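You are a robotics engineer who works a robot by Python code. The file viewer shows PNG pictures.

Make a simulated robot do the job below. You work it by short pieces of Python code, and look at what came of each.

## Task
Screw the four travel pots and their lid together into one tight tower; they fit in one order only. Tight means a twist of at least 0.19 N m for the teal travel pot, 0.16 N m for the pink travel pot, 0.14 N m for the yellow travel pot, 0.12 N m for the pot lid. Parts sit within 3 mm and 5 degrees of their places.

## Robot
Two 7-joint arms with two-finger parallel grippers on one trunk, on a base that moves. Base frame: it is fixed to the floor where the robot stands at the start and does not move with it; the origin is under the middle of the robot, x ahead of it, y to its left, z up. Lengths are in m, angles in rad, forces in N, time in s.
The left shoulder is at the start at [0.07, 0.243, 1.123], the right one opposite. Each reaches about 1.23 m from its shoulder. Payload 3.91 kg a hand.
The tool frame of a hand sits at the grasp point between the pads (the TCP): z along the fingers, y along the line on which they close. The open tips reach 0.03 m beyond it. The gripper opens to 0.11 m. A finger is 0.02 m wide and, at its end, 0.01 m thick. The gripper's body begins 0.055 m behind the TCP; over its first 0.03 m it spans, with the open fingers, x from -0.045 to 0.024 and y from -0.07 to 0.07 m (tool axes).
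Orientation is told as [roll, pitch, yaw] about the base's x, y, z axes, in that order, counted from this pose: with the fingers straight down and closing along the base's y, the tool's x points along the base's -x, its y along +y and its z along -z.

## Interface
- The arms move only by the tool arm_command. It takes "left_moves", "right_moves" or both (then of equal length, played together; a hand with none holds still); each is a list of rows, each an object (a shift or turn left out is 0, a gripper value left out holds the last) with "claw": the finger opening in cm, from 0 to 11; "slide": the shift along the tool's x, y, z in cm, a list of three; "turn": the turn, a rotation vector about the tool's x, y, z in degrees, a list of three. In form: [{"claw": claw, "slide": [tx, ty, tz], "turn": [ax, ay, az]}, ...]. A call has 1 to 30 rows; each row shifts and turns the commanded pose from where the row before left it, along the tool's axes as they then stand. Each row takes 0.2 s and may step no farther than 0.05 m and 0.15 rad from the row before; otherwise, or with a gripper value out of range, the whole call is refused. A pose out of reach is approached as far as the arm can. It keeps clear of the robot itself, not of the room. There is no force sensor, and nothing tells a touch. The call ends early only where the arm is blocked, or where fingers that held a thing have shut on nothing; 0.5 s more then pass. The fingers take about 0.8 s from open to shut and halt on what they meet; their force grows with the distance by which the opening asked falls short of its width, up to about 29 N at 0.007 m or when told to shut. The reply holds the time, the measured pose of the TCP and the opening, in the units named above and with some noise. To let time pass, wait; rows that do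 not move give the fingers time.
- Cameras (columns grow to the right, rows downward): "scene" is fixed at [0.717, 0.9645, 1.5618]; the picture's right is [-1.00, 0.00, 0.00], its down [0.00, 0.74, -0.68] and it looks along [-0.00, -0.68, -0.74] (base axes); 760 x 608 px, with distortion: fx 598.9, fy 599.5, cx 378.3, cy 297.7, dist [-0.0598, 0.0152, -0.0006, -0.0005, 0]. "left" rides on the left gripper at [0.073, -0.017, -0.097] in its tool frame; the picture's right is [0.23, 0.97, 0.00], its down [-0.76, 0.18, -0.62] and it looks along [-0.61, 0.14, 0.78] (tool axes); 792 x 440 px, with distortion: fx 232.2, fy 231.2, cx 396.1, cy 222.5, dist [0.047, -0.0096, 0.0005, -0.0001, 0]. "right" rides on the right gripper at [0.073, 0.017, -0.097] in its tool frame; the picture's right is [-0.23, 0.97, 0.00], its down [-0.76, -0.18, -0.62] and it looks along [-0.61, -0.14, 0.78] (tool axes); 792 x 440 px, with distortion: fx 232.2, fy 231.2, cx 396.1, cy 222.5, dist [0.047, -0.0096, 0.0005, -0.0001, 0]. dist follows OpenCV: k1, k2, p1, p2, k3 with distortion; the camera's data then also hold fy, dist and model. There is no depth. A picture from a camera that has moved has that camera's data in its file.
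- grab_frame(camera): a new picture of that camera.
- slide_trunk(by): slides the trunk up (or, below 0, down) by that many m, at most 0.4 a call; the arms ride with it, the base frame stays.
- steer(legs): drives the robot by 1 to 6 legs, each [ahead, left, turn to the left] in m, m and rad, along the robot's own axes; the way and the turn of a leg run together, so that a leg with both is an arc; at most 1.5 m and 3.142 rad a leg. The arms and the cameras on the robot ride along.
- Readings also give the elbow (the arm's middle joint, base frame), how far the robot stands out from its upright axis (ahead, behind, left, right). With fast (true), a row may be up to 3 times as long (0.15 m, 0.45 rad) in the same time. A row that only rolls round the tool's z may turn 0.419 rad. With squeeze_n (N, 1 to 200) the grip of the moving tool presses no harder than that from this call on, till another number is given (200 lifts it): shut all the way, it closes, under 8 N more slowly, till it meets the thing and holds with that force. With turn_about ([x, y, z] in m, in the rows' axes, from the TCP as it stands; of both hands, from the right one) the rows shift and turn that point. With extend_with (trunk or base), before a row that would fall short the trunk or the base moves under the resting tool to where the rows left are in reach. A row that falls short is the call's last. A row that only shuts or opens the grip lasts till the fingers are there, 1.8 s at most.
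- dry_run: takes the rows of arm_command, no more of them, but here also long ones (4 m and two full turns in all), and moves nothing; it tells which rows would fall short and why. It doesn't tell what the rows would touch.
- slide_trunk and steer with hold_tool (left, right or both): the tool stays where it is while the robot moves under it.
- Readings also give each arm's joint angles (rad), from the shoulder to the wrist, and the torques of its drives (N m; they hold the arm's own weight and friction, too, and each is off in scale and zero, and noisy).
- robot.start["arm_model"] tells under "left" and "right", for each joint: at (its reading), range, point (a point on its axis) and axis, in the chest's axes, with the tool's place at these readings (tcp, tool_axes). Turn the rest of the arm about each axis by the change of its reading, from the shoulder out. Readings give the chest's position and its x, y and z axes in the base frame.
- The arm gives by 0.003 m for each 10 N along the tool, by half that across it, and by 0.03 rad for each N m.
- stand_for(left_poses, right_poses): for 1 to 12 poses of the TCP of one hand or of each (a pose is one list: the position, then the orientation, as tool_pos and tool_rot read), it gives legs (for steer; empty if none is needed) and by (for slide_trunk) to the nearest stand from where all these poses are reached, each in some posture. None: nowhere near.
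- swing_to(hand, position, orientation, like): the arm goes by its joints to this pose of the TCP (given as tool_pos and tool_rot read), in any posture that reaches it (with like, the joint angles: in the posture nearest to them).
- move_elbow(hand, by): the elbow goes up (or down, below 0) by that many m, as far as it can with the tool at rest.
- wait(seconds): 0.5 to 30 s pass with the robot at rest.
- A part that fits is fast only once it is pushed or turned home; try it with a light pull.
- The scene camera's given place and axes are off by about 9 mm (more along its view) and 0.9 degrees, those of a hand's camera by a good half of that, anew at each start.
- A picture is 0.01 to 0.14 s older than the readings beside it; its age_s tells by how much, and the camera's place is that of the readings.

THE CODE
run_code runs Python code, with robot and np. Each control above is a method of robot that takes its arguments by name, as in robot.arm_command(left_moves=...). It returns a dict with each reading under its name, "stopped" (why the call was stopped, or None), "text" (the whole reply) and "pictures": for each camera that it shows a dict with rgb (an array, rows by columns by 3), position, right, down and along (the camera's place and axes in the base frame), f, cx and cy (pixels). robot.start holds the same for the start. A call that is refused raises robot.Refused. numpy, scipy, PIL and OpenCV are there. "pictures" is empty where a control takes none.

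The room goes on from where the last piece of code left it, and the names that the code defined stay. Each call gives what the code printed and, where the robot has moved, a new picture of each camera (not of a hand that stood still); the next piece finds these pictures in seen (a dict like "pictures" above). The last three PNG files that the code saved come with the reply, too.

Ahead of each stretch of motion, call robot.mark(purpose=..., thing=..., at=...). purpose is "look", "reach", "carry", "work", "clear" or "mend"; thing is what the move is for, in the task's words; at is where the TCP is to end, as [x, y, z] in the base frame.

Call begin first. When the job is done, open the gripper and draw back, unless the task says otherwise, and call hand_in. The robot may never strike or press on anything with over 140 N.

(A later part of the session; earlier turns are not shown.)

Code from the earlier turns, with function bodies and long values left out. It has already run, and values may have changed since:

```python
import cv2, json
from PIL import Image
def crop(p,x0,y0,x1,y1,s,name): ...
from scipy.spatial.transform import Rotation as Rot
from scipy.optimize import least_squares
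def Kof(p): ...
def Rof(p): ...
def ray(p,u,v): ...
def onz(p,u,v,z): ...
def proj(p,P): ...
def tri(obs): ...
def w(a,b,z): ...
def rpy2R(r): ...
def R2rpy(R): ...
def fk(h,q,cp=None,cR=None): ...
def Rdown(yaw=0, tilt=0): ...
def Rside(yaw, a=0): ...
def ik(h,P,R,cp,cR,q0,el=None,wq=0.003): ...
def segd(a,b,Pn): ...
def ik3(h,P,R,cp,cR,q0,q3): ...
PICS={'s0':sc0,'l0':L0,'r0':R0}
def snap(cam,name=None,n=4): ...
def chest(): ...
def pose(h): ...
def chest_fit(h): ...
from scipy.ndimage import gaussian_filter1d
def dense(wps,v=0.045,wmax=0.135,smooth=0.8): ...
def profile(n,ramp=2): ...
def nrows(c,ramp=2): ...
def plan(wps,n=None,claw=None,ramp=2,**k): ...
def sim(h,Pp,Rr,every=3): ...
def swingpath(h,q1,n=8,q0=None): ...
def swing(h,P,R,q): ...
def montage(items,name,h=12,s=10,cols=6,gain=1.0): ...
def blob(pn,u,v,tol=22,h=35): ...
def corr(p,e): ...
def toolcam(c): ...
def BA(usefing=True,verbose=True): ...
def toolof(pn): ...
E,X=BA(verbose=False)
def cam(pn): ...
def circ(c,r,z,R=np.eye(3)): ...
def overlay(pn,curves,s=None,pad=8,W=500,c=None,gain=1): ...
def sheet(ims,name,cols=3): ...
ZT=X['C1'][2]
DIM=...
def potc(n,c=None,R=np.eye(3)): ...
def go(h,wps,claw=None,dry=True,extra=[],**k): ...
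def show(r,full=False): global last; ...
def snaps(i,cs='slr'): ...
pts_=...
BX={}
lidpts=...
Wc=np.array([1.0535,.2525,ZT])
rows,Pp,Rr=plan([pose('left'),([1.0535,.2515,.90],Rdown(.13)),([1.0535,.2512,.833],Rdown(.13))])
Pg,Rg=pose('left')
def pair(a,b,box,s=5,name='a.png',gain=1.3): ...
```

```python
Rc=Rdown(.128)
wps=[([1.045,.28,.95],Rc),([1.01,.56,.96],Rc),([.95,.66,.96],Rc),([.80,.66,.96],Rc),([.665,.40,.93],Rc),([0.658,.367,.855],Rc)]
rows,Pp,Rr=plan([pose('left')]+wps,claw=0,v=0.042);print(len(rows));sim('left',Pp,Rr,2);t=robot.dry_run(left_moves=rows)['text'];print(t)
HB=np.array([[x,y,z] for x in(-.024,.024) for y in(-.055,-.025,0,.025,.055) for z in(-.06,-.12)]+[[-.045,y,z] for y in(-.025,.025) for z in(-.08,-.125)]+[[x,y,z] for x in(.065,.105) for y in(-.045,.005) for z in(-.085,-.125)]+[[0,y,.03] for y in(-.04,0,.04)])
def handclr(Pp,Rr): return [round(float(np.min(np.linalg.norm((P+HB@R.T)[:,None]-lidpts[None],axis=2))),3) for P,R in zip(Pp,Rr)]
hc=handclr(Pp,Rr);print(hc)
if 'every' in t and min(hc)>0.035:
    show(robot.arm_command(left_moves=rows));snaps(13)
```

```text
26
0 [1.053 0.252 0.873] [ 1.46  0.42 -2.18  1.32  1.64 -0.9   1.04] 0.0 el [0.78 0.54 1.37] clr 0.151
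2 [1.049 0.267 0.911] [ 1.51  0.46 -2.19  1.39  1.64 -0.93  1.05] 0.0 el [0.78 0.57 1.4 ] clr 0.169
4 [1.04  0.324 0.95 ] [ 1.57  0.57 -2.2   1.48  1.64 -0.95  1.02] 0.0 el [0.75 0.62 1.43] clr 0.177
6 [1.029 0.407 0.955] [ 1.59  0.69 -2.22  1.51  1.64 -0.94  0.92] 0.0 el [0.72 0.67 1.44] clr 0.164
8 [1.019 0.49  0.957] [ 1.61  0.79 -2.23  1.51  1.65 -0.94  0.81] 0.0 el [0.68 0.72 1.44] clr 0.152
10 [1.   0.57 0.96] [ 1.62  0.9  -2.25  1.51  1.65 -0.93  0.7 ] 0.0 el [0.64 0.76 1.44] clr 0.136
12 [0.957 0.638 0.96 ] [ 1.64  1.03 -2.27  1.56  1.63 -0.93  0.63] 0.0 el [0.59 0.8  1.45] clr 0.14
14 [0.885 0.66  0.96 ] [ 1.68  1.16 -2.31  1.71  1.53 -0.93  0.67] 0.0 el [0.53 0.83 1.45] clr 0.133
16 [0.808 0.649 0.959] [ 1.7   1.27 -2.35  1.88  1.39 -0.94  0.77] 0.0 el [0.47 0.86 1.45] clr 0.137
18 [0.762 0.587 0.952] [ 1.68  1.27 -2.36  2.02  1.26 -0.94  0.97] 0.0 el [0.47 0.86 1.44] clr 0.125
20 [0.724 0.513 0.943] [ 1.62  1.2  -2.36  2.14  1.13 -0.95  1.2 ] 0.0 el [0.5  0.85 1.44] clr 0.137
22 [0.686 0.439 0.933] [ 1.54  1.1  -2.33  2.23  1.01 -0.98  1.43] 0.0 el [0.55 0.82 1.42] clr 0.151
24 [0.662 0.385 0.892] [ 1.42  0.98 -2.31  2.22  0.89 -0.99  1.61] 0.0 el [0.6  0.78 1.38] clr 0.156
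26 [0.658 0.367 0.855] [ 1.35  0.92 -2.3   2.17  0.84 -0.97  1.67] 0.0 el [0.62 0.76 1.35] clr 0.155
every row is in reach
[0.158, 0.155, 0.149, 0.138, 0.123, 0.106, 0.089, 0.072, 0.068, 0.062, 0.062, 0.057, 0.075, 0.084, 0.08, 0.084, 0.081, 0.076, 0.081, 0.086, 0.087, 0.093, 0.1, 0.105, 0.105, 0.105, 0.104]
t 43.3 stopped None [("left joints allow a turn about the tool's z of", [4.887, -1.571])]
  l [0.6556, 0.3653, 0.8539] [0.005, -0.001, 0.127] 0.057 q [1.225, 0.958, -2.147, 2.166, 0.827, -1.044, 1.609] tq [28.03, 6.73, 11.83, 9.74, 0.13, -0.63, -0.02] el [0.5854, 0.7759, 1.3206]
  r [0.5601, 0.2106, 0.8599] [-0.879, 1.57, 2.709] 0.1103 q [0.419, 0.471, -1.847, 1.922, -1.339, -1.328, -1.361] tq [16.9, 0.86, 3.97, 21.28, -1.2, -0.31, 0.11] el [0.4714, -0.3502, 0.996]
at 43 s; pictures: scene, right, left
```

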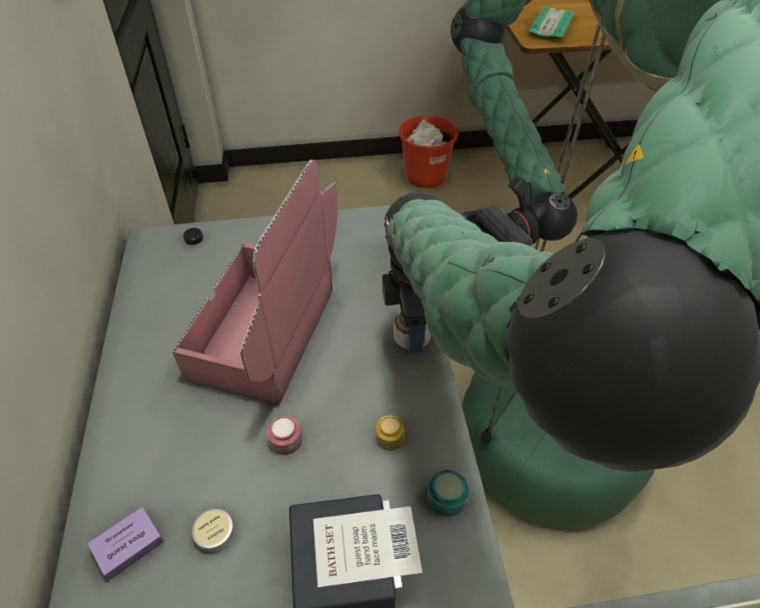

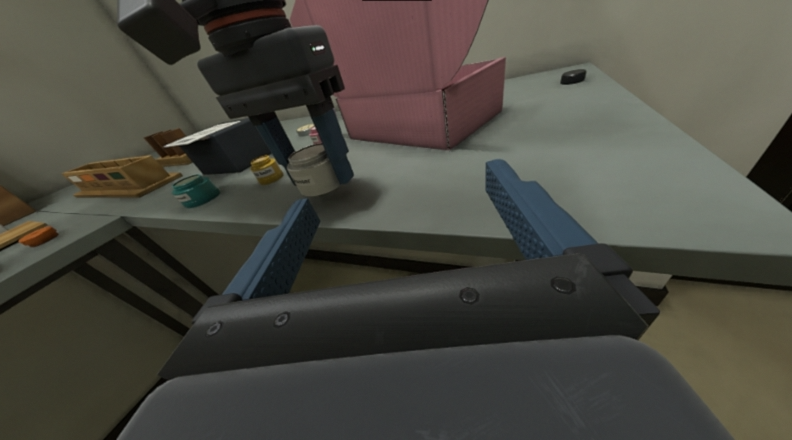

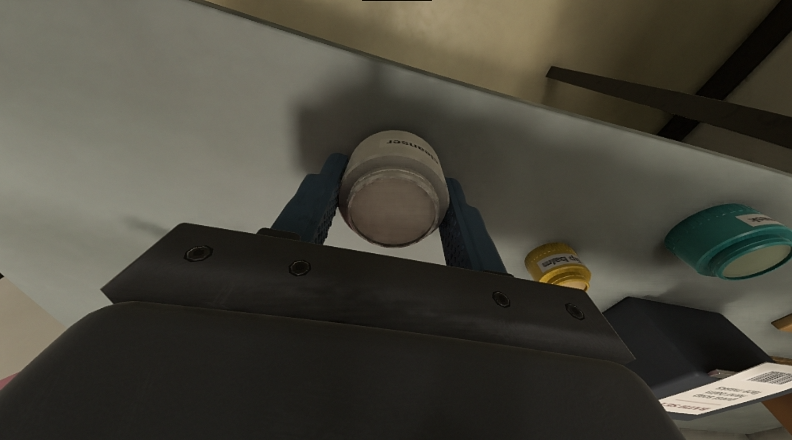

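```python
print([onz(cam('l13'),u,v,ZT) for u,v in((200,3),(400,63),(600,121),(790,177))],toolof('l13')[0])
P,R=pose('left')
go('left',[(P+[0.001,0,-0.0232],R)],claw=0,v=0.008)
snaps(14);print(toolof('l14')[0],toolof('l11')[0])
pair('r13','r14',(260,110,380,230),s=6,gain=1.5)
pair('l12','l14',(320,115,470,265),name='b.png')
```

```text
[array([0.6138, 0.2522, 0.7974]), array([0.6015, 0.3492, 0.7974]), array([0.5879, 0.4745, 0.7974]), array([0.5728, 0.6253, 0.7974])] [0.6556 0.3655 0.8544]
t 44.8 stopped None [("left joints allow a turn about the tool's z of", [4.887, -1.571])]
  l [0.6576, 0.3648, 0.8317] [0.003, 0.0, 0.127] 0.0571 q [1.192, 0.941, -2.142, 2.124, 0.812, -1.019, 1.606] tq [29.42, 6.13, 9.34, 8.33, 0.19, -0.7, -0.01] el [0.5868, 0.7688, 1.3086]
  r [0.5602, 0.2104, 0.8598] [-0.904, 1.57, 2.683] 0.1103 q [0.419, 0.471, -1.847, 1.922, -1.339, -1.328, -1.361] tq [16.2, 1.09, 4.1, 20.75, -1.2, -0.22, 0.07] el [0.4714, -0.3502, 0.996]
[0.6567 0.3664 0.8335] [1.0523 0.2522 0.8325]
at 45 s; pictures: scene, left, a.png, b.png
```

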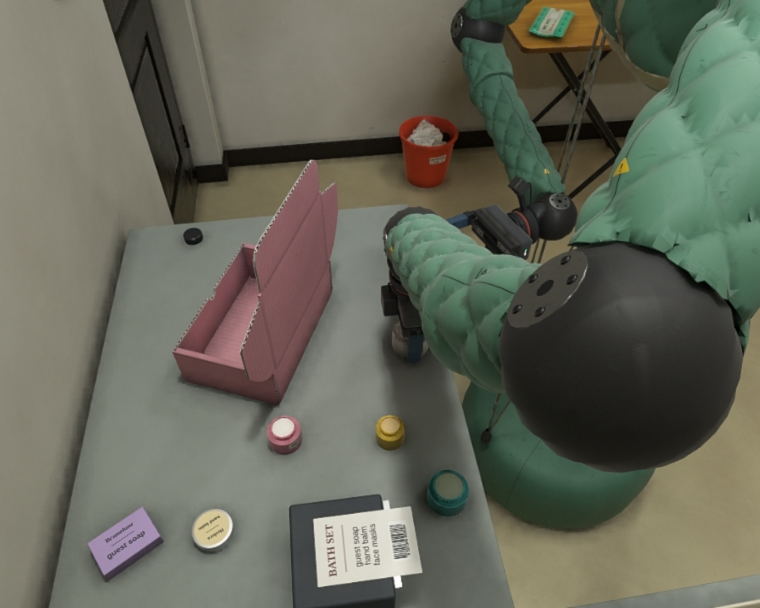

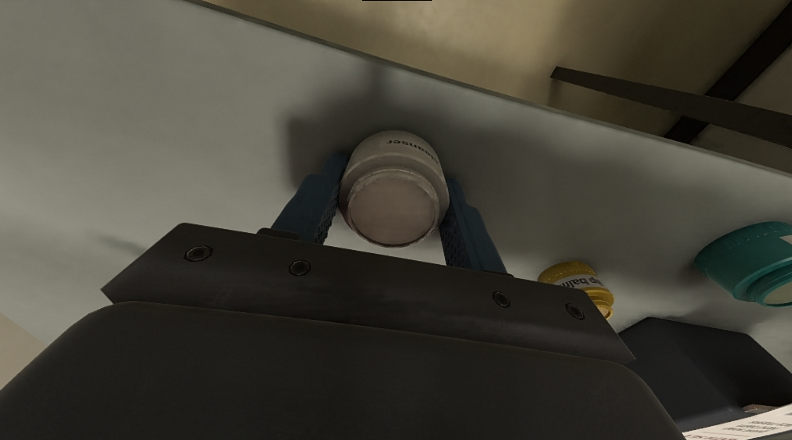

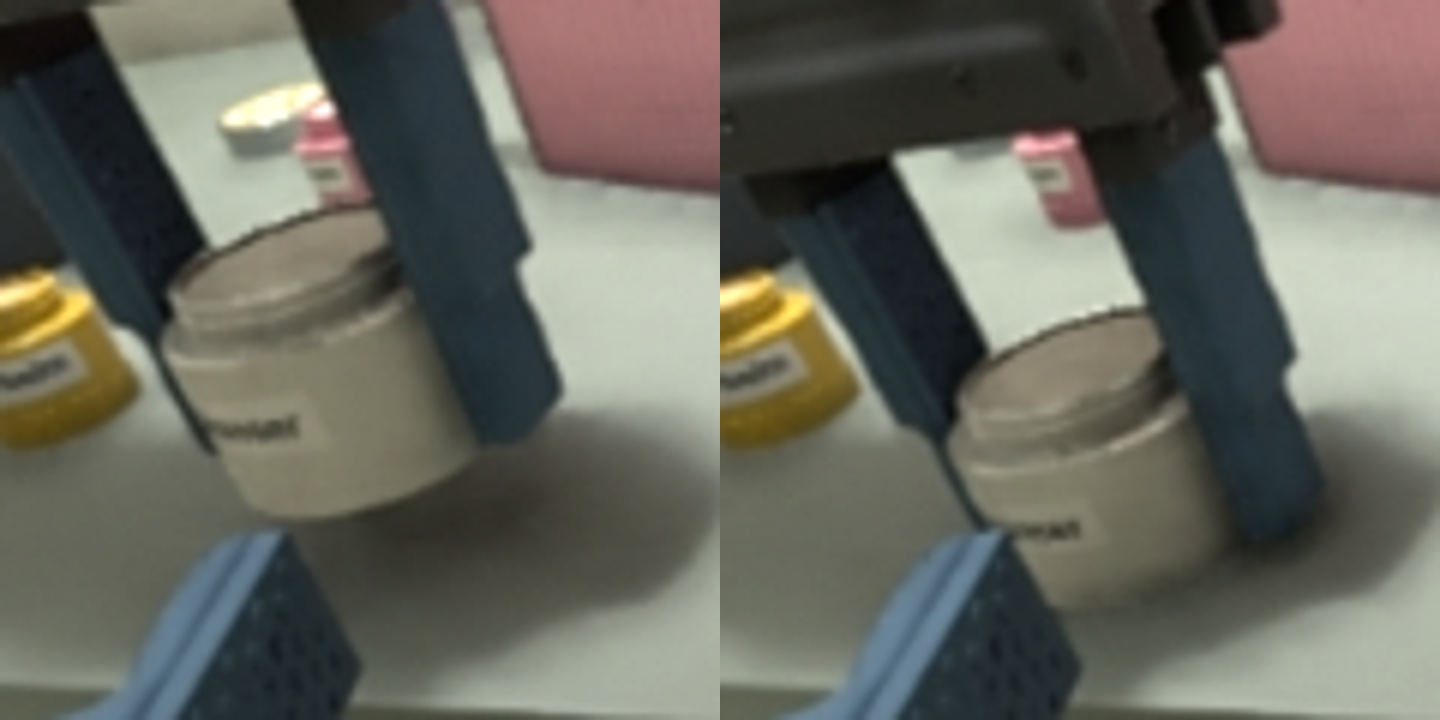

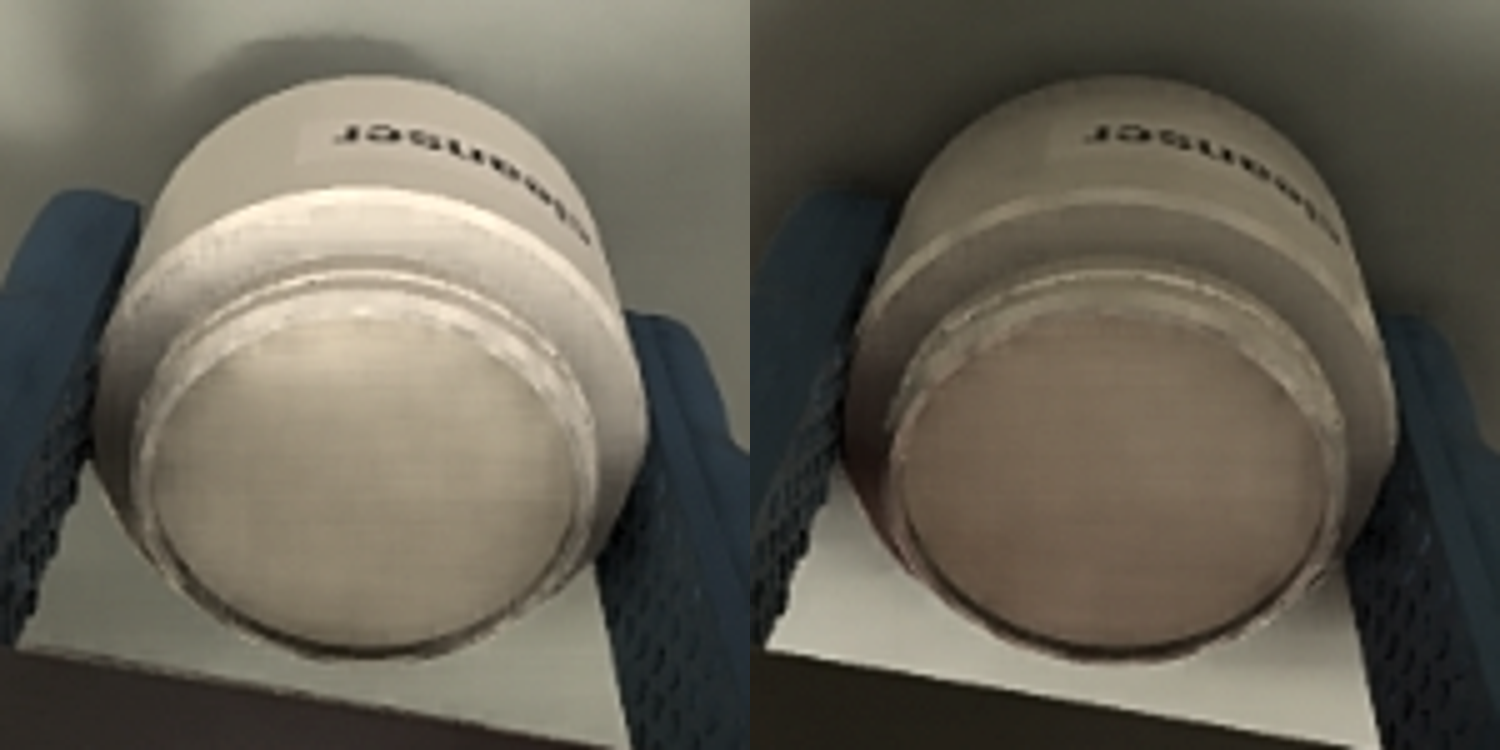

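```python
from scipy.ndimage import map_coordinates, gaussian_filter
def samples(c,dim,C,R=np.eye(3),parts='bslt',N=72,ref=None):
    # outline points of a pot (bottom centre c, axes R) seen from C, with tangents; visibility taken from ref
    r,hb,rn,ht=dim;c=np.array(c,float);c0,d0,R0_=ref or (c,dim,R);Cl=R0_.T@(C-np.array(c0));az=np.arctan2(Cl[1],Cl[0]);D=np.hypot(*Cl[:2]);al=np.arccos(min(d0[0]/D,1))
    a=az+np.linspace(-np.pi,np.pi,N,endpoint=False);near=np.abs(a-az)<al;u=np.c_[np.cos(a),np.sin(a),0*a];t=np.c_[-np.sin(a),np.cos(a),0*a];P=[];T=[];Z=np.array([0,0,1.])
    if 'b' in parts:P.append(u[near]*r);T.append(t[near])
    if 's' in parts:
        q=u*d0[0]+Z*d0[1];vis=near.copy() if Cl[2]<d0[1]+.004 else np.ones(N,bool)
        for s in np.linspace(0,.5,40):
            w_=q+s*(Cl-q);vis&=~((np.hypot(w_[:,0],w_[:,1])<d0[2]+.002)&(w_[:,2]<d0[3]+.002)&(w_[:,2]>d0[1])&(d0[3]>d0[1]))
        P.append(u[vis]*r+Z*hb);T.append(t[vis])
    if 't' in parts:
        vis=near if Cl[2]<d0[3]+.004 else np.ones(N,bool);P.append(u[vis]*rn+Z*ht);T.append(t[vis])
    if 'l' in parts and D>d0[0]*1.3:
        for sg in(1,-1):
            zz=np.linspace(.12,.88,12)*hb;P.append(np.array([np.cos(az+sg*al),np.sin(az+sg*al),0])*r+zz[:,None]*Z);T.append(np.tile(Z,(12,1)))
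    return np.vstack(P)@R.T+c,np.vstack(T)@R.T
_pre={}
def prep(pn):
    if pn not in _pre:
        rgb=PICS[pn]['rgb'];lab=cv2.cvtColor(rgb.astype(np.float32)/255,cv2.COLOR_RGB2LAB);hsv=cv2.cvtColor(cv2.blur(rgb,(3,3)),cv2.COLOR_RGB2HSV)
        m=((hsv[...,0]>96)&(hsv[...,0]<115)&(hsv[...,1]>55)).astype(np.uint8);m=cv2.dilate(cv2.morphologyEx(m,cv2.MORPH_OPEN,np.ones((3,3))),np.ones((5,5)))
        _pre[pn]=(lab,m)
    return _pre[pn]
def edges(pn,p,P,T,rad):
    lab,m=prep(pn);uv=proj(p,P);t=proj(p,P+T*1e-4)-uv;t/=np.linalg.norm(t,axis=1)[:,None];n=np.c_[t[:,1],-t[:,0]]
    ss=np.arange(-rad-1.5,rad+1.51,.25);G=0
    val=np.mean([[map_coordinates(lab[...,k],[(uv[:,1,None]+o*t[:,1,None]+ss*n[:,1,None]),(uv[:,0,None]+o*t[:,0,None]+ss*n[:,0,None])],order=1,mode='nearest') for k in range(3)] for o in(-1,0,1)],0)
    G=np.sqrt((gaussian_filter1d(val,2,axis=2,order=1)**2).sum(0))[:,6:-6]*4;ss=ss[6:-6];k=G.argmax(1)
    H,W=m.shape;ins=(uv[:,0]>3)&(uv[:,0]<W-4)&(uv[:,1]>3)&(uv[:,1]<H-4)
    ok=ins&(k>0)&(k<len(ss)-1)&(G.max(1)>1.0)&(m[np.clip(uv[:,1].round().astype(int),0,H-1),np.clip(uv[:,0].round().astype(int),0,W-1)]==0)
    if pn[0]=='l':ok&=uv[:,1]<218+(uv[:,0]-180)*.163
    if pn[0]=='r':ok&=uv[:,1]<297-(uv[:,0]-220)*.137
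    return uv+n*ss[k][:,None],n,ok
def fitpot(views,c,dim,free='xy',R=np.eye(3),parts='bslt',rads=(4,2.5,1.5,1.5),pic=None,gain=1.5,W=500):
    x=np.array(list(c)+list(dim)+[0,0],float);idx=['xyzrhnHab'.index(k) for k in free]
    views=[(v,cam(v)) if isinstance(v,str) else v for v in views];RR=lambda x:Rot.from_rotvec([x[7],x[8],0]).as_matrix()@R
    for rad in rads:
        ref=(x[:3].copy(),x[3:7].copy(),RR(x));D=[edges(pn,p,*samples(x[:3],x[3:7],p['position'],RR(x),parts),rad) for pn,p in views];xs=x.copy()
        def f(y):
            z=x.copy();z[idx]=y
            return np.concatenate([(((proj(p,samples(z[:3],z[3:7],p['position'],RR(z),parts,ref=ref)[0])-e)*n).sum(1))[ok] for (pn,p),(e,n,ok) in zip(views,D)]+[(y-xs[idx])*np.where(np.array(idx)>6,3,100)])
        s=least_squares(f,x[idx],loss='cauchy',f_scale=.5,x_scale=.001);x[idx]=s.x
    if pic is not None:
        for pn,p in views:pic.append(overlay(pn,[samples(x[:3],x[3:7],p['position'],RR(x),parts)[0]],c=p,gain=gain,W=W))
    print([v[0] for v in views],'c',x[:3],'dim',x[3:7],'tilt',x[7:],'med',round(float(np.median(np.abs(s.fun))),2),len(s.fun))
    return x
def tcam(pn): return (pn,corr(toolcam(pn[0]),E[pn[0]]))
RT=np.diag([1.,-1,-1])
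pic=[]
xw=fitpot(['l13','r13'],[.657,.366,.819],[.029,.031,.0225,.0405],'xyzrhnH',pic=pic,gain=2)
fitpot([tcam('l12')],[-.001,0,.034],xw[3:7],'xyz',R=RT,pic=pic)
fitpot(['r13'],xw[:3],xw[3:7],'xyz');fitpot(['l13'],xw[:3],xw[3:7],'xyz');fitpot(['l14','r14'],[.658,.367,ZT],xw[3:7],'xyz')
sheet(pic,'a.png');pic=[]
xt=fitpot(['s0','l0','r4','l13','l2','l1'],[*X['teal'][:2],ZT],[.0262,.028,.0198,.037],'xyzrhnH',pic=pic,rads=(2,1.5,1.5))
sheet(pic,'b.png');pic=[]
xy=fitpot(['s0','l0','r4','l13'],[*X['yel'][:2],ZT],[.0197,.028,.0135,.037],'xyzrhnH',pic=pic,rads=(2,1.5,1.5))
xp=fitpot(['s0','r4','l1','l2'],[*X['pink'][:2],ZT],[.023,.028,.0165,.037],'xyzrhnH',pic=pic,rads=(1.5,1,1))
sheet(pic[:6],'c.png')
```

```text
['l13', 'r13'] c [0.6567 0.366  0.8186] dim [0.0294 0.0344 0.0234 0.0394] tilt [0. 0.] med 0.27 225
['l12'] c [-0.0011  0.0003  0.0358] dim [0.0294 0.0344 0.0234 0.0394] tilt [0. 0.] med 0.24 123
['r13'] c [0.656  0.3684 0.8184] dim [0.0294 0.0344 0.0234 0.0394] tilt [0. 0.] med 0.21 89
['l13'] c [0.6567 0.366  0.8186] dim [0.0294 0.0344 0.0234 0.0394] tilt [0. 0.] med 0.23 144
['l14', 'r14'] c [0.6585 0.3677 0.7952] dim [0.0294 0.0344 0.0234 0.0394] tilt [0. 0.] med 0.4 200
['s0', 'l0', 'r4', 'l13', 'l2', 'l1'] c [0.6237 0.6229 0.7995] dim [0.0259 0.0257 0.0179 0.0343] tilt [0. 0.] med 0.25 997
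['s0', 'l0', 'r4', 'l13'] c [0.6956 0.5325 0.7989] dim [0.0198 0.0266 0.0126 0.0346] tilt [0. 0.] med 0.25 601
['s0', 'r4', 'l1', 'l2'] c [0.842  0.5328 0.7992] dim [0.023  0.0267 0.0149 0.0341] tilt [0. 0.] med 0.02 732
at 45 s; pictures: a.png, b.png, c.png
```

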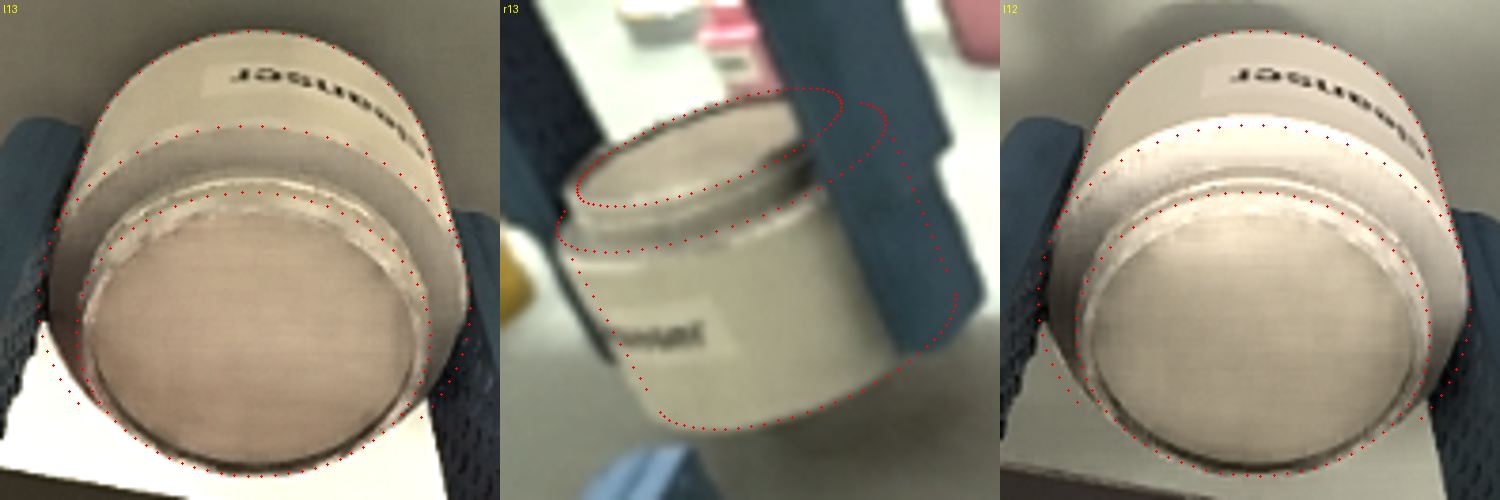

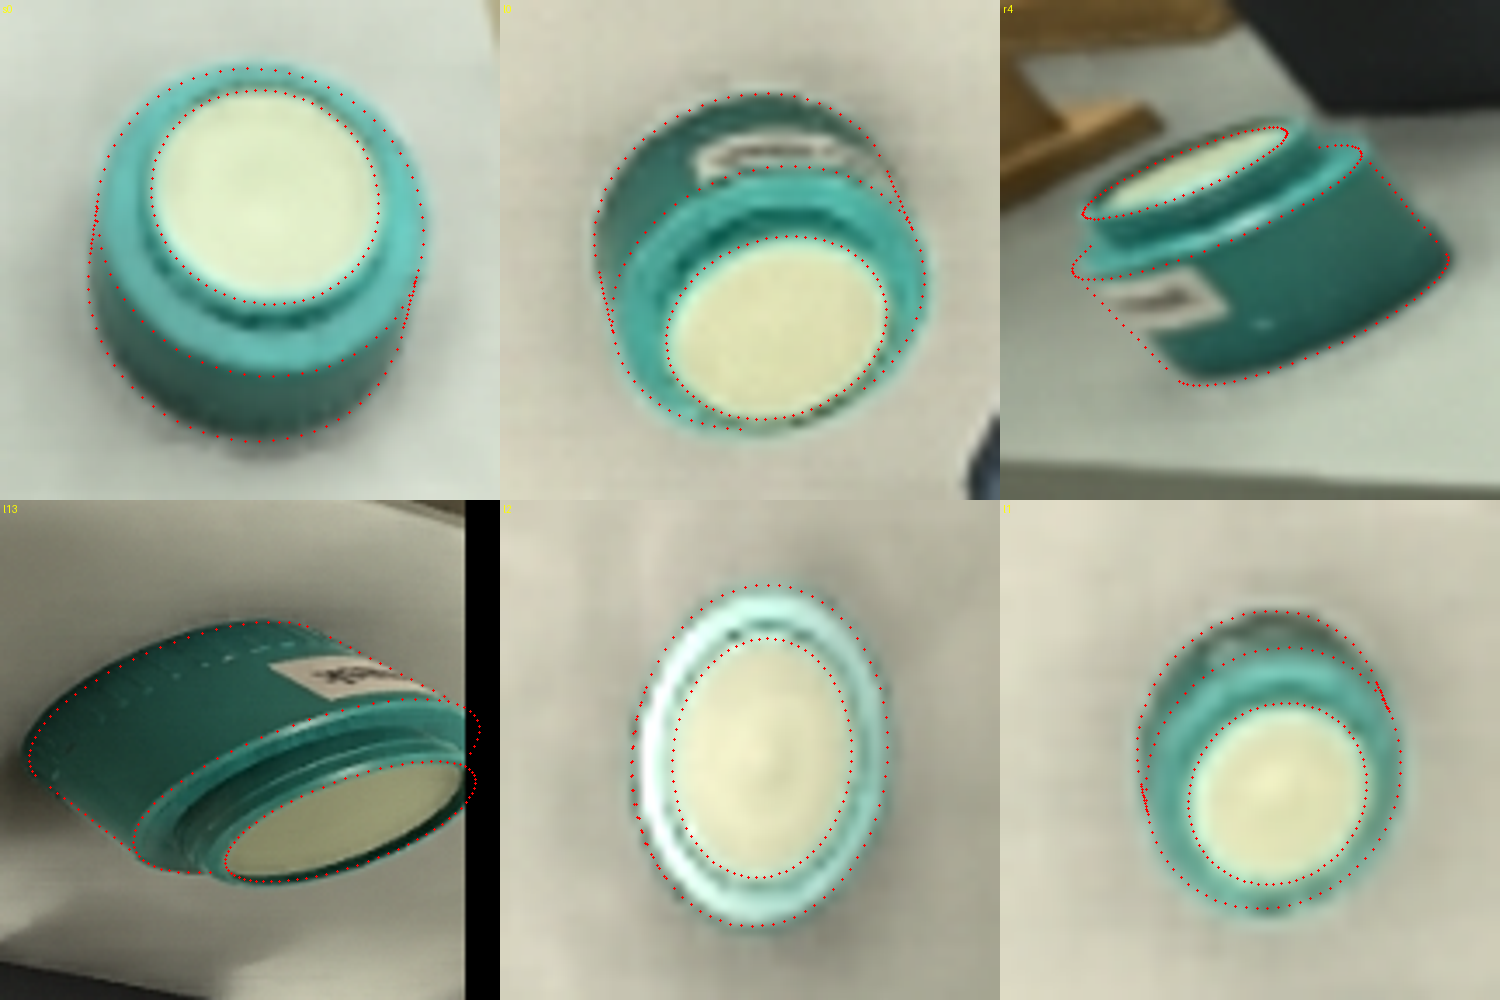

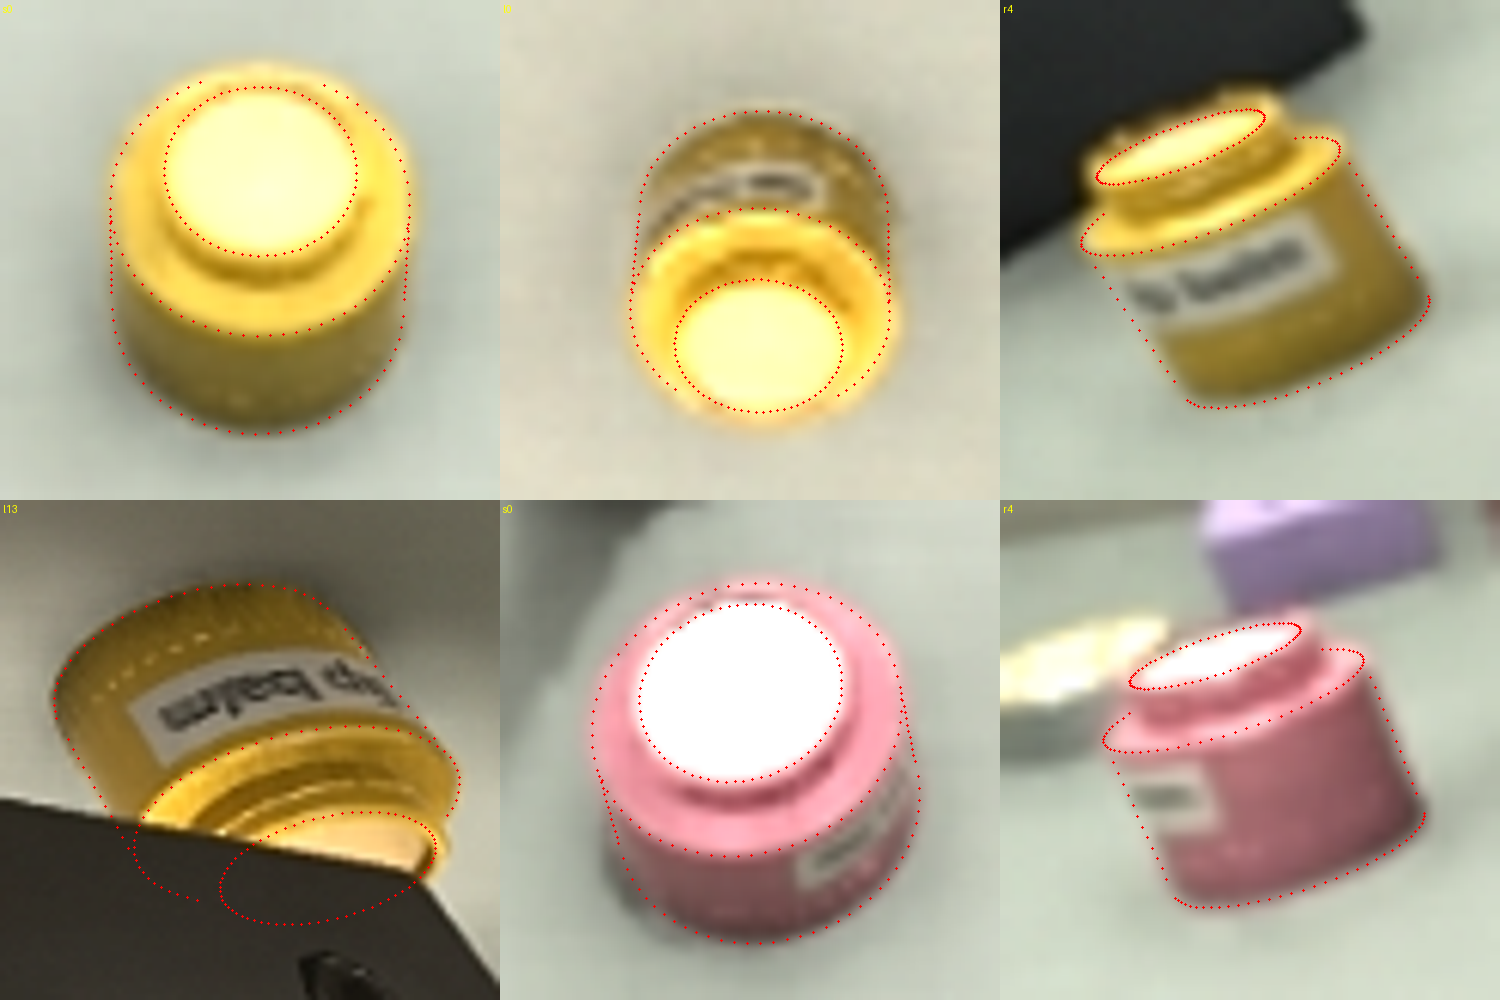

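```python
DIM.update(white=[.0292,.0315,.0234,.0397],teal=list(xt[3:7]),yel=list(xy[3:7]),pink=list(xp[3:7]))
def both(rl,rr,dl=0,dr=0):
    rl=[{}]*dl+rl;rr=[{}]*dr+rr;n=max(len(rl),len(rr));z={'slide':[0,0,0]}
    return [r or z for r in rl]+[z]*(n-len(rl)),[r or z for r in rr]+[z]*(n-len(rr))
P,R=pose('left');RH=Rside(.114,.087)
rl,PpL,RrL=plan([(P,R),(P+[0,0.003,.065],R),([.6237,.615,.90],Rdown(.8)),([.6237,.6225,.872],Rdown(.8))],smooth=.6)
rr,PpR,RrR=plan([pose('right'),([.575,.345,.84],RH),([.60,.360,.828],RH)],v=0.035)
rl,rr=both(rl,rr,0,5);print(len(rl));sim('left',PpL,RrL);sim('right',PpR,RrR)
t=robot.dry_run(left_moves=rl,right_moves=rr)['text'];print(t)
if 'every' in t:
    robot.mark(purpose='clear',thing='white travel pot',at=[float(x) for x in P])
    show(robot.arm_command(left_moves=[{'claw':7.8}]))
    robot.mark(purpose='reach',thing='teal travel pot',at=[.6237,.6225,.834])
    show(robot.arm_command(left_moves=rl,right_moves=rr));snaps(15)
    pic=[];fitpot(['l15'],xt[:3],DIM['teal'],'xy',pic=pic);fitpot(['l15'],xt[:3],DIM['teal'],'xyz');fitpot(['r15'],[.6585,.367,.798],DIM['white'],'xy');fitpot(['r15'],[.6585,.367,.798],DIM['white'],'xyz',pic=pic);sheet(pic,'a.png')
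    print(toolof('l15')[0],toolof('r15')[0])
```

```text
12
0 [0.658 0.365 0.832] [ 1.19  0.94 -2.14  2.12  0.82 -1.02  1.6 ] 0.0 el [0.59 0.77 1.31] clr 0.154
3 [0.654 0.392 0.894] [ 1.27  1.05 -2.13  2.23  0.88 -1.07  1.59] 0.0 el [0.55 0.81 1.35] clr 0.166
6 [0.637 0.516 0.899] [ 1.28  1.31 -2.13  2.21  0.93 -0.98  1.65] 0.0 el [0.43 0.87 1.38] clr 0.22
9 [0.624 0.616 0.882] [ 1.27  1.45 -2.14  2.11  0.99 -0.88  1.67] 0.0 el [0.36 0.88 1.4 ] clr 0.263
10 [0.624 0.622 0.872] [ 1.26  1.44 -2.14  2.09  0.99 -0.86  1.68] 0.0 el [0.37 0.88 1.4 ] clr 0.266
0 [0.56 0.21 0.86] [ 0.42  0.47 -1.85  1.93 -1.33 -1.33 -1.37] 0.0 el [ 0.47 -0.35  0.99] clr 0.189
3 [0.568 0.277 0.85 ] [ 0.35  0.31 -1.76  1.81 -1.26 -1.44 -1.45] 0.0 el [ 0.45 -0.26  0.95] clr 0.191
6 [0.593 0.353 0.832] [ 0.3   0.12 -1.68  1.62 -1.2  -1.52 -1.47] 0.0 el [ 0.44 -0.16  0.93] clr 0.191
7 [0.6   0.36  0.828] [ 0.3   0.11 -1.67  1.59 -1.2  -1.52 -1.47] 0.0 el [ 0.44 -0.15  0.93] clr 0.187
every row is in reach
t 46.2 stopped None [("left joints allow a turn about the tool's z of", [4.887, -1.571])]
  l [0.6571, 0.3649, 0.8312] [0.0, 0.003, 0.127] 0.0777 q [1.19, 0.941, -2.142, 2.122, 0.812, -1.018, 1.606] tq [29.06, 7.16, 9.15, 8.9, 0.06, -0.42, -0.08] el [0.5839, 0.7687, 1.3067]
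  r [0.5603, 0.2105, 0.8598] [-0.862, 1.568, 2.728] 0.1103 q [0.419, 0.471, -1.847, 1.922, -1.339, -1.328, -1.361] tq [16.42, 2.11, 4.85, 22.4, -1.2, -0.27, 0.07] el [0.4714, -0.3502, 0.996]
t 49.1 stopped None [("left joints allow a turn about the tool's z of", [4.712, -1.222]), ("right joints allow a turn about the tool's z of", [4.538, -1.92])]
  l [0.6218, 0.6219, 0.8713] [0.001, -0.001, 0.8] 0.0777 q [1.253, 1.442, -2.14, 2.098, 0.97, -0.869, 1.696] tq [16.32, 11.02, 10.0, 6.13, 0.24, -0.5, -0.12] el [0.3656, 0.8831, 1.4056]
  r [0.5998, 0.3607, 0.8276] [-0.018, 1.482, -3.044] 0.1103 q [0.304, 0.112, -1.669, 1.6, -1.201, -1.517, -1.461] tq [15.72, -12.89, 3.22, 21.8, -1.31, -0.18, 0.08] el [0.4341, -0.1579, 0.9361]
['l15'] c [0.6237 0.6247 0.7995] dim [0.0259 0.0257 0.0179 0.0343] tilt [0. 0.] med 0.49 183
['l15'] c [0.6238 0.6248 0.7992] dim [0.0259 0.0257 0.0179 0.0343] tilt [0. 0.] med 0.47 184
['r15'] c [0.6571 0.3661 0.798 ] dim [0.0292 0.0315 0.0234 0.0397] tilt [0. 0.] med 0.47 147
['r15'] c [0.6594 0.3667 0.7963] dim [0.0292 0.0315 0.0234 0.0397] tilt [0. 0.] med 0.25 153
[0.6219 0.6244 0.8706] [0.599  0.3602 0.8282]
at 49 s; pictures: scene, right, left, a.png
```

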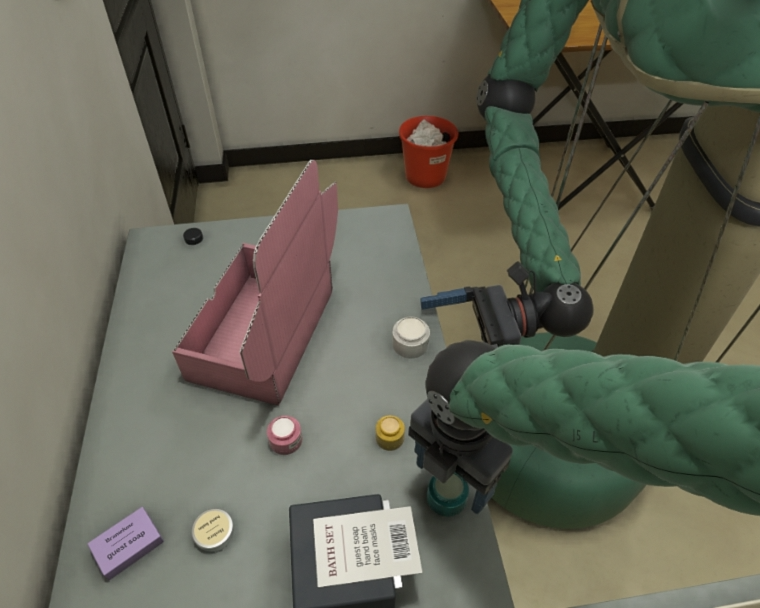

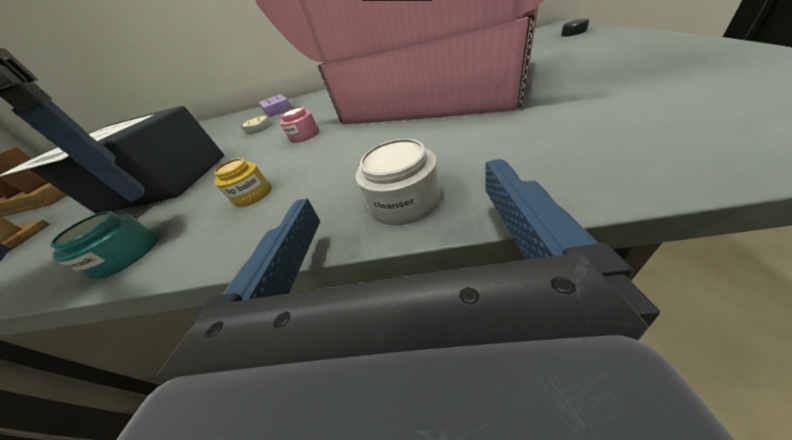

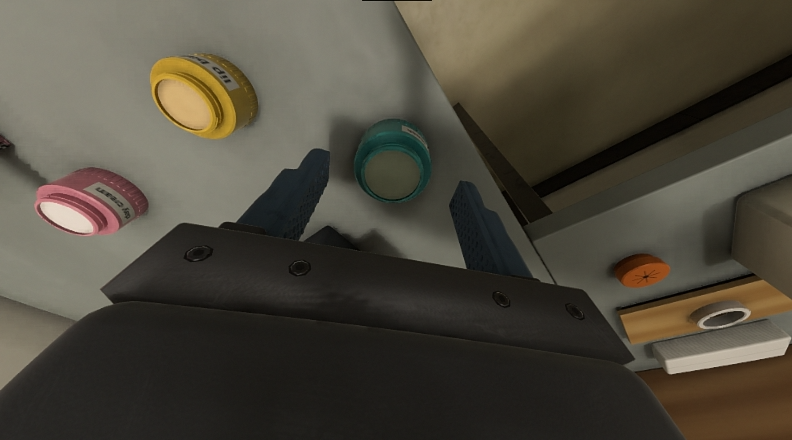

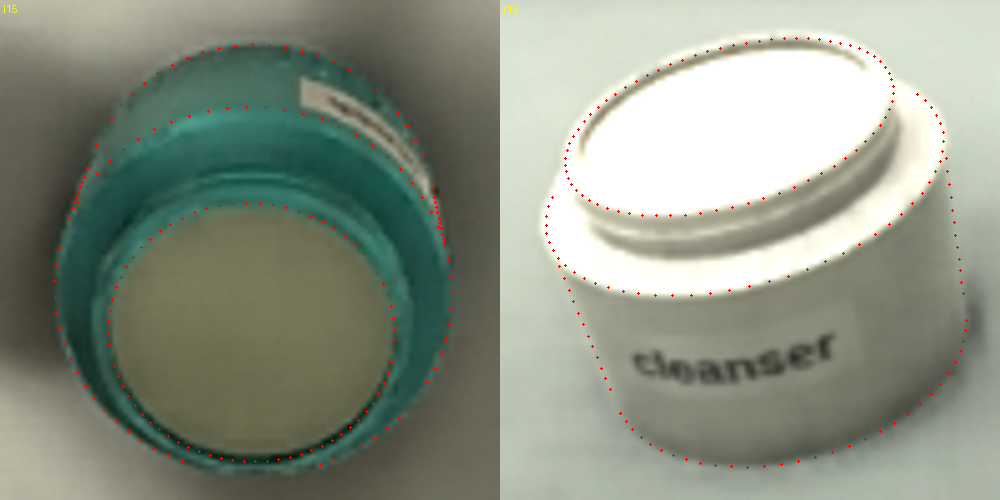

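```python
P,R=pose('left');Pr,Rr_=pose('right')
rr,_,_=plan([(Pr,Rr_),(Pr+np.array([.6466,.3651,.8152])-toolof('r15')[0],Rr_)],v=0.018,claw=7.2)
rl,_,_=plan([(P,R),(P+[.0018,.0003,-.0372],R)],n=len(rr),claw=6.6)
show(robot.arm_command(left_moves=rl,right_moves=rr));snaps(16)
pic=[];fitpot([tcam('l16')],[0,0,.0345],DIM['teal'],'xyz',R=RT,pic=pic);fitpot(['l16'],xt[:3],DIM['teal'],'xyz');fitpot(['l16'],xt[:3],DIM['teal'],'xy');fitpot(['r16'],[.6585,.367,.798],DIM['white'],'xyz',pic=pic,gain=1);sheet(pic,'a.png')
print(toolof('l16')[0],toolof('r16')[0])
```

```text
t 50.3 stopped None [("left joints allow a turn about the tool's z of", [4.712, -1.222]), ("right joints allow a turn about the tool's z of", [4.363, -2.269])]
  l [0.6236, 0.6223, 0.8341] [0.001, 0.0, 0.8] 0.0658 q [1.197, 1.386, -2.143, 2.037, 0.939, -0.812, 1.733] tq [16.61, 12.32, 9.42, 6.1, 0.09, -0.54, -0.06] el [0.3892, 0.8756, 1.3904]
  r [0.647, 0.3633, 0.8169] [-0.006, 1.481, -3.029] 0.0721 q [0.335, 0.099, -1.63, 1.536, -1.171, -1.459, -1.428] tq [17.32, -12.83, 3.54, 22.19, -1.18, -0.33, 0.14] el [0.4485, -0.1519, 0.9398]
['l16'] c [-0.0002  0.0003  0.0344] dim [0.0259 0.0257 0.0179 0.0343] tilt [0. 0.] med 0.27 156
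['l16'] c [0.6229 0.6245 0.7996] dim [0.0259 0.0257 0.0179 0.0343] tilt [0. 0.] med 0.26 154
['l16'] c [0.6229 0.6246 0.7995] dim [0.0259 0.0257 0.0179 0.0343] tilt [0. 0.] med 0.26 155
['r16'] c [0.6595 0.3656 0.7964] dim [0.0292 0.0315 0.0234 0.0397] tilt [0. 0.] med 0.26 148
[0.623  0.6241 0.834 ] [0.6459 0.364  0.8152]
at 50 s; pictures: scene, right, left, a.png
```

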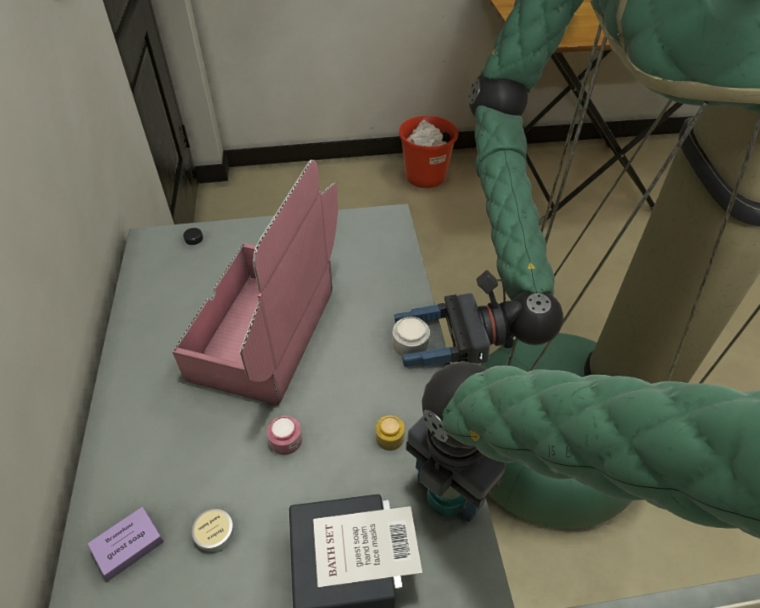

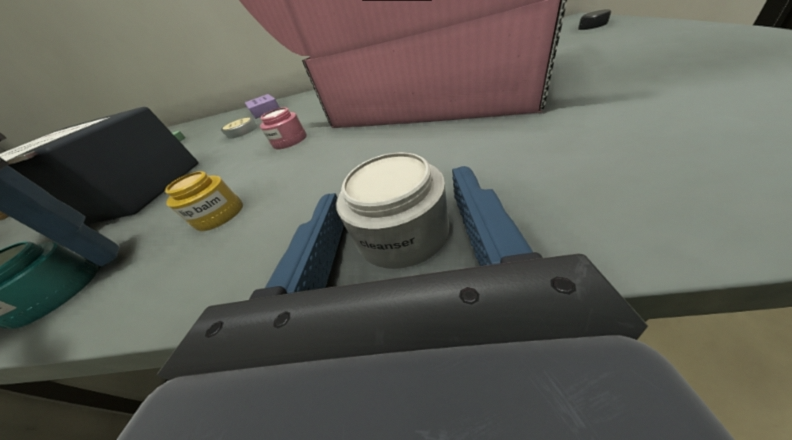

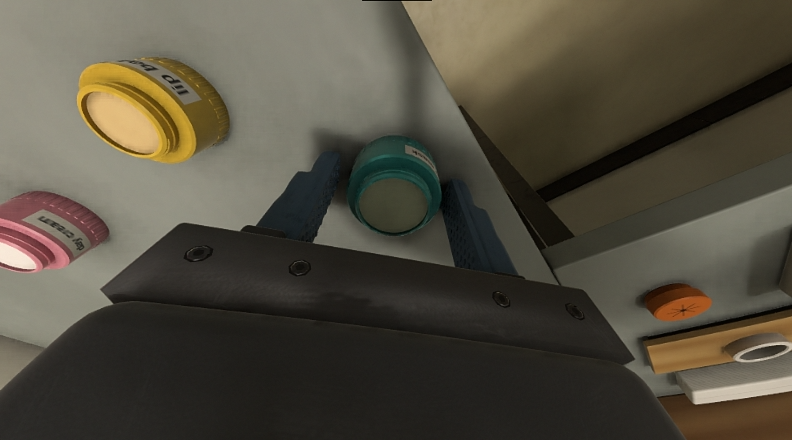

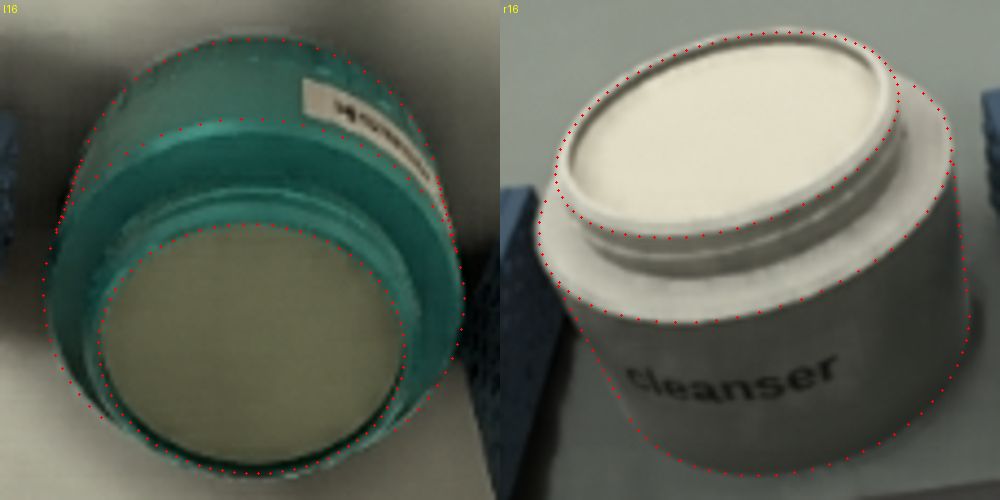

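```python
show(robot.arm_command(left_moves=[{'claw':0}],right_moves=[{'claw':0}],squeeze_n=200));snaps(17)
pic=[];xh=fitpot([tcam('l17')],[0,0,.0345],DIM['teal'],'xyz',R=RT,pic=pic);xw=fitpot(['r17'],[.6585,.367,.798],DIM['white'],'xyz',pic=pic,gain=1)
P,R=pose('left')
robot.mark(purpose='carry',thing='teal travel pot',at=[.6585,.365,.872])
go('left',[(P+[0,-.005,.062],R),([.657,.375,.90],Rdown(1.3)),([.6588,.365,.886],Rdown(1.3))],claw=0,v=0.038,smooth=.6)
snaps(18)
fitpot([tcam('l18')],[0,0,.0345],DIM['teal'],'xyz',R=RT,pic=pic)
print(toolof('l18')[0],toolof('r18')[0])
crop(PICS['l18'],320,90,470,250,6,'b.png');crop(PICS['r18'],300,30,480,280,4,'c.png')
sheet(pic,'a.png')
```

```text
t 51.6 stopped None [("left joints allow a turn about the tool's z of", [4.712, -1.222]), ("right joints allow a turn about the tool's z of", [4.363, -2.269])]
  l [0.6237, 0.6221, 0.8346] [-0.001, -0.001, 0.799] 0.0508 q [1.196, 1.388, -2.142, 2.037, 0.941, -0.81, 1.731] tq [16.9, 13.11, 10.28, 5.49, -0.06, -0.27, -0.14] el [0.3892, 0.8756, 1.3904]
  r [0.6466, 0.3635, 0.817] [0.04, 1.486, -2.985] 0.0568 q [0.335, 0.098, -1.632, 1.534, -1.175, -1.459, -1.431] tq [17.48, -13.11, 4.1, 21.25, -1.53, -0.33, 0.17] el [0.4485, -0.1519, 0.9398]
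['l17'] c [-0.0006  0.0001  0.0357] dim [0.0259 0.0257 0.0179 0.0343] tilt [0. 0.] med 0.24 149
['r17'] c [0.6582 0.3659 0.7974] dim [0.0292 0.0315 0.0234 0.0397] tilt [0. 0.] med 0.24 118
t 54.2 stopped None [("left joints allow a turn about the tool's z of", [5.934, -0.349])]
  l [0.6584, 0.3664, 0.8846] [0.002, 0.004, 1.303] 0.0508 q [1.161, 1.014, -2.007, 2.21, 0.864, -1.124, 2.716] tq [27.4, 8.5, 10.88, 9.94, 0.17, -0.62, -0.02] el [0.5531, 0.7922, 1.3176]
  r [0.6469, 0.3637, 0.8167] [0.04, 1.486, -2.985] 0.0568 q [0.333, 0.096, -1.632, 1.531, -1.176, -1.461, -1.429] tq [18.59, -12.8, 3.62, 21.73, -1.35, -0.27, 0.12] el [0.4486, -0.147, 0.9451]
['l18'] c [-0.0001 -0.      0.0334] dim [0.0259 0.0257 0.0179 0.0343] tilt [0. 0.] med 0.32 124
[0.6582 0.3669 0.8859] [0.6461 0.364  0.8149]
at 54 s; pictures: scene, right, left, b.png, c.png, a.png
```

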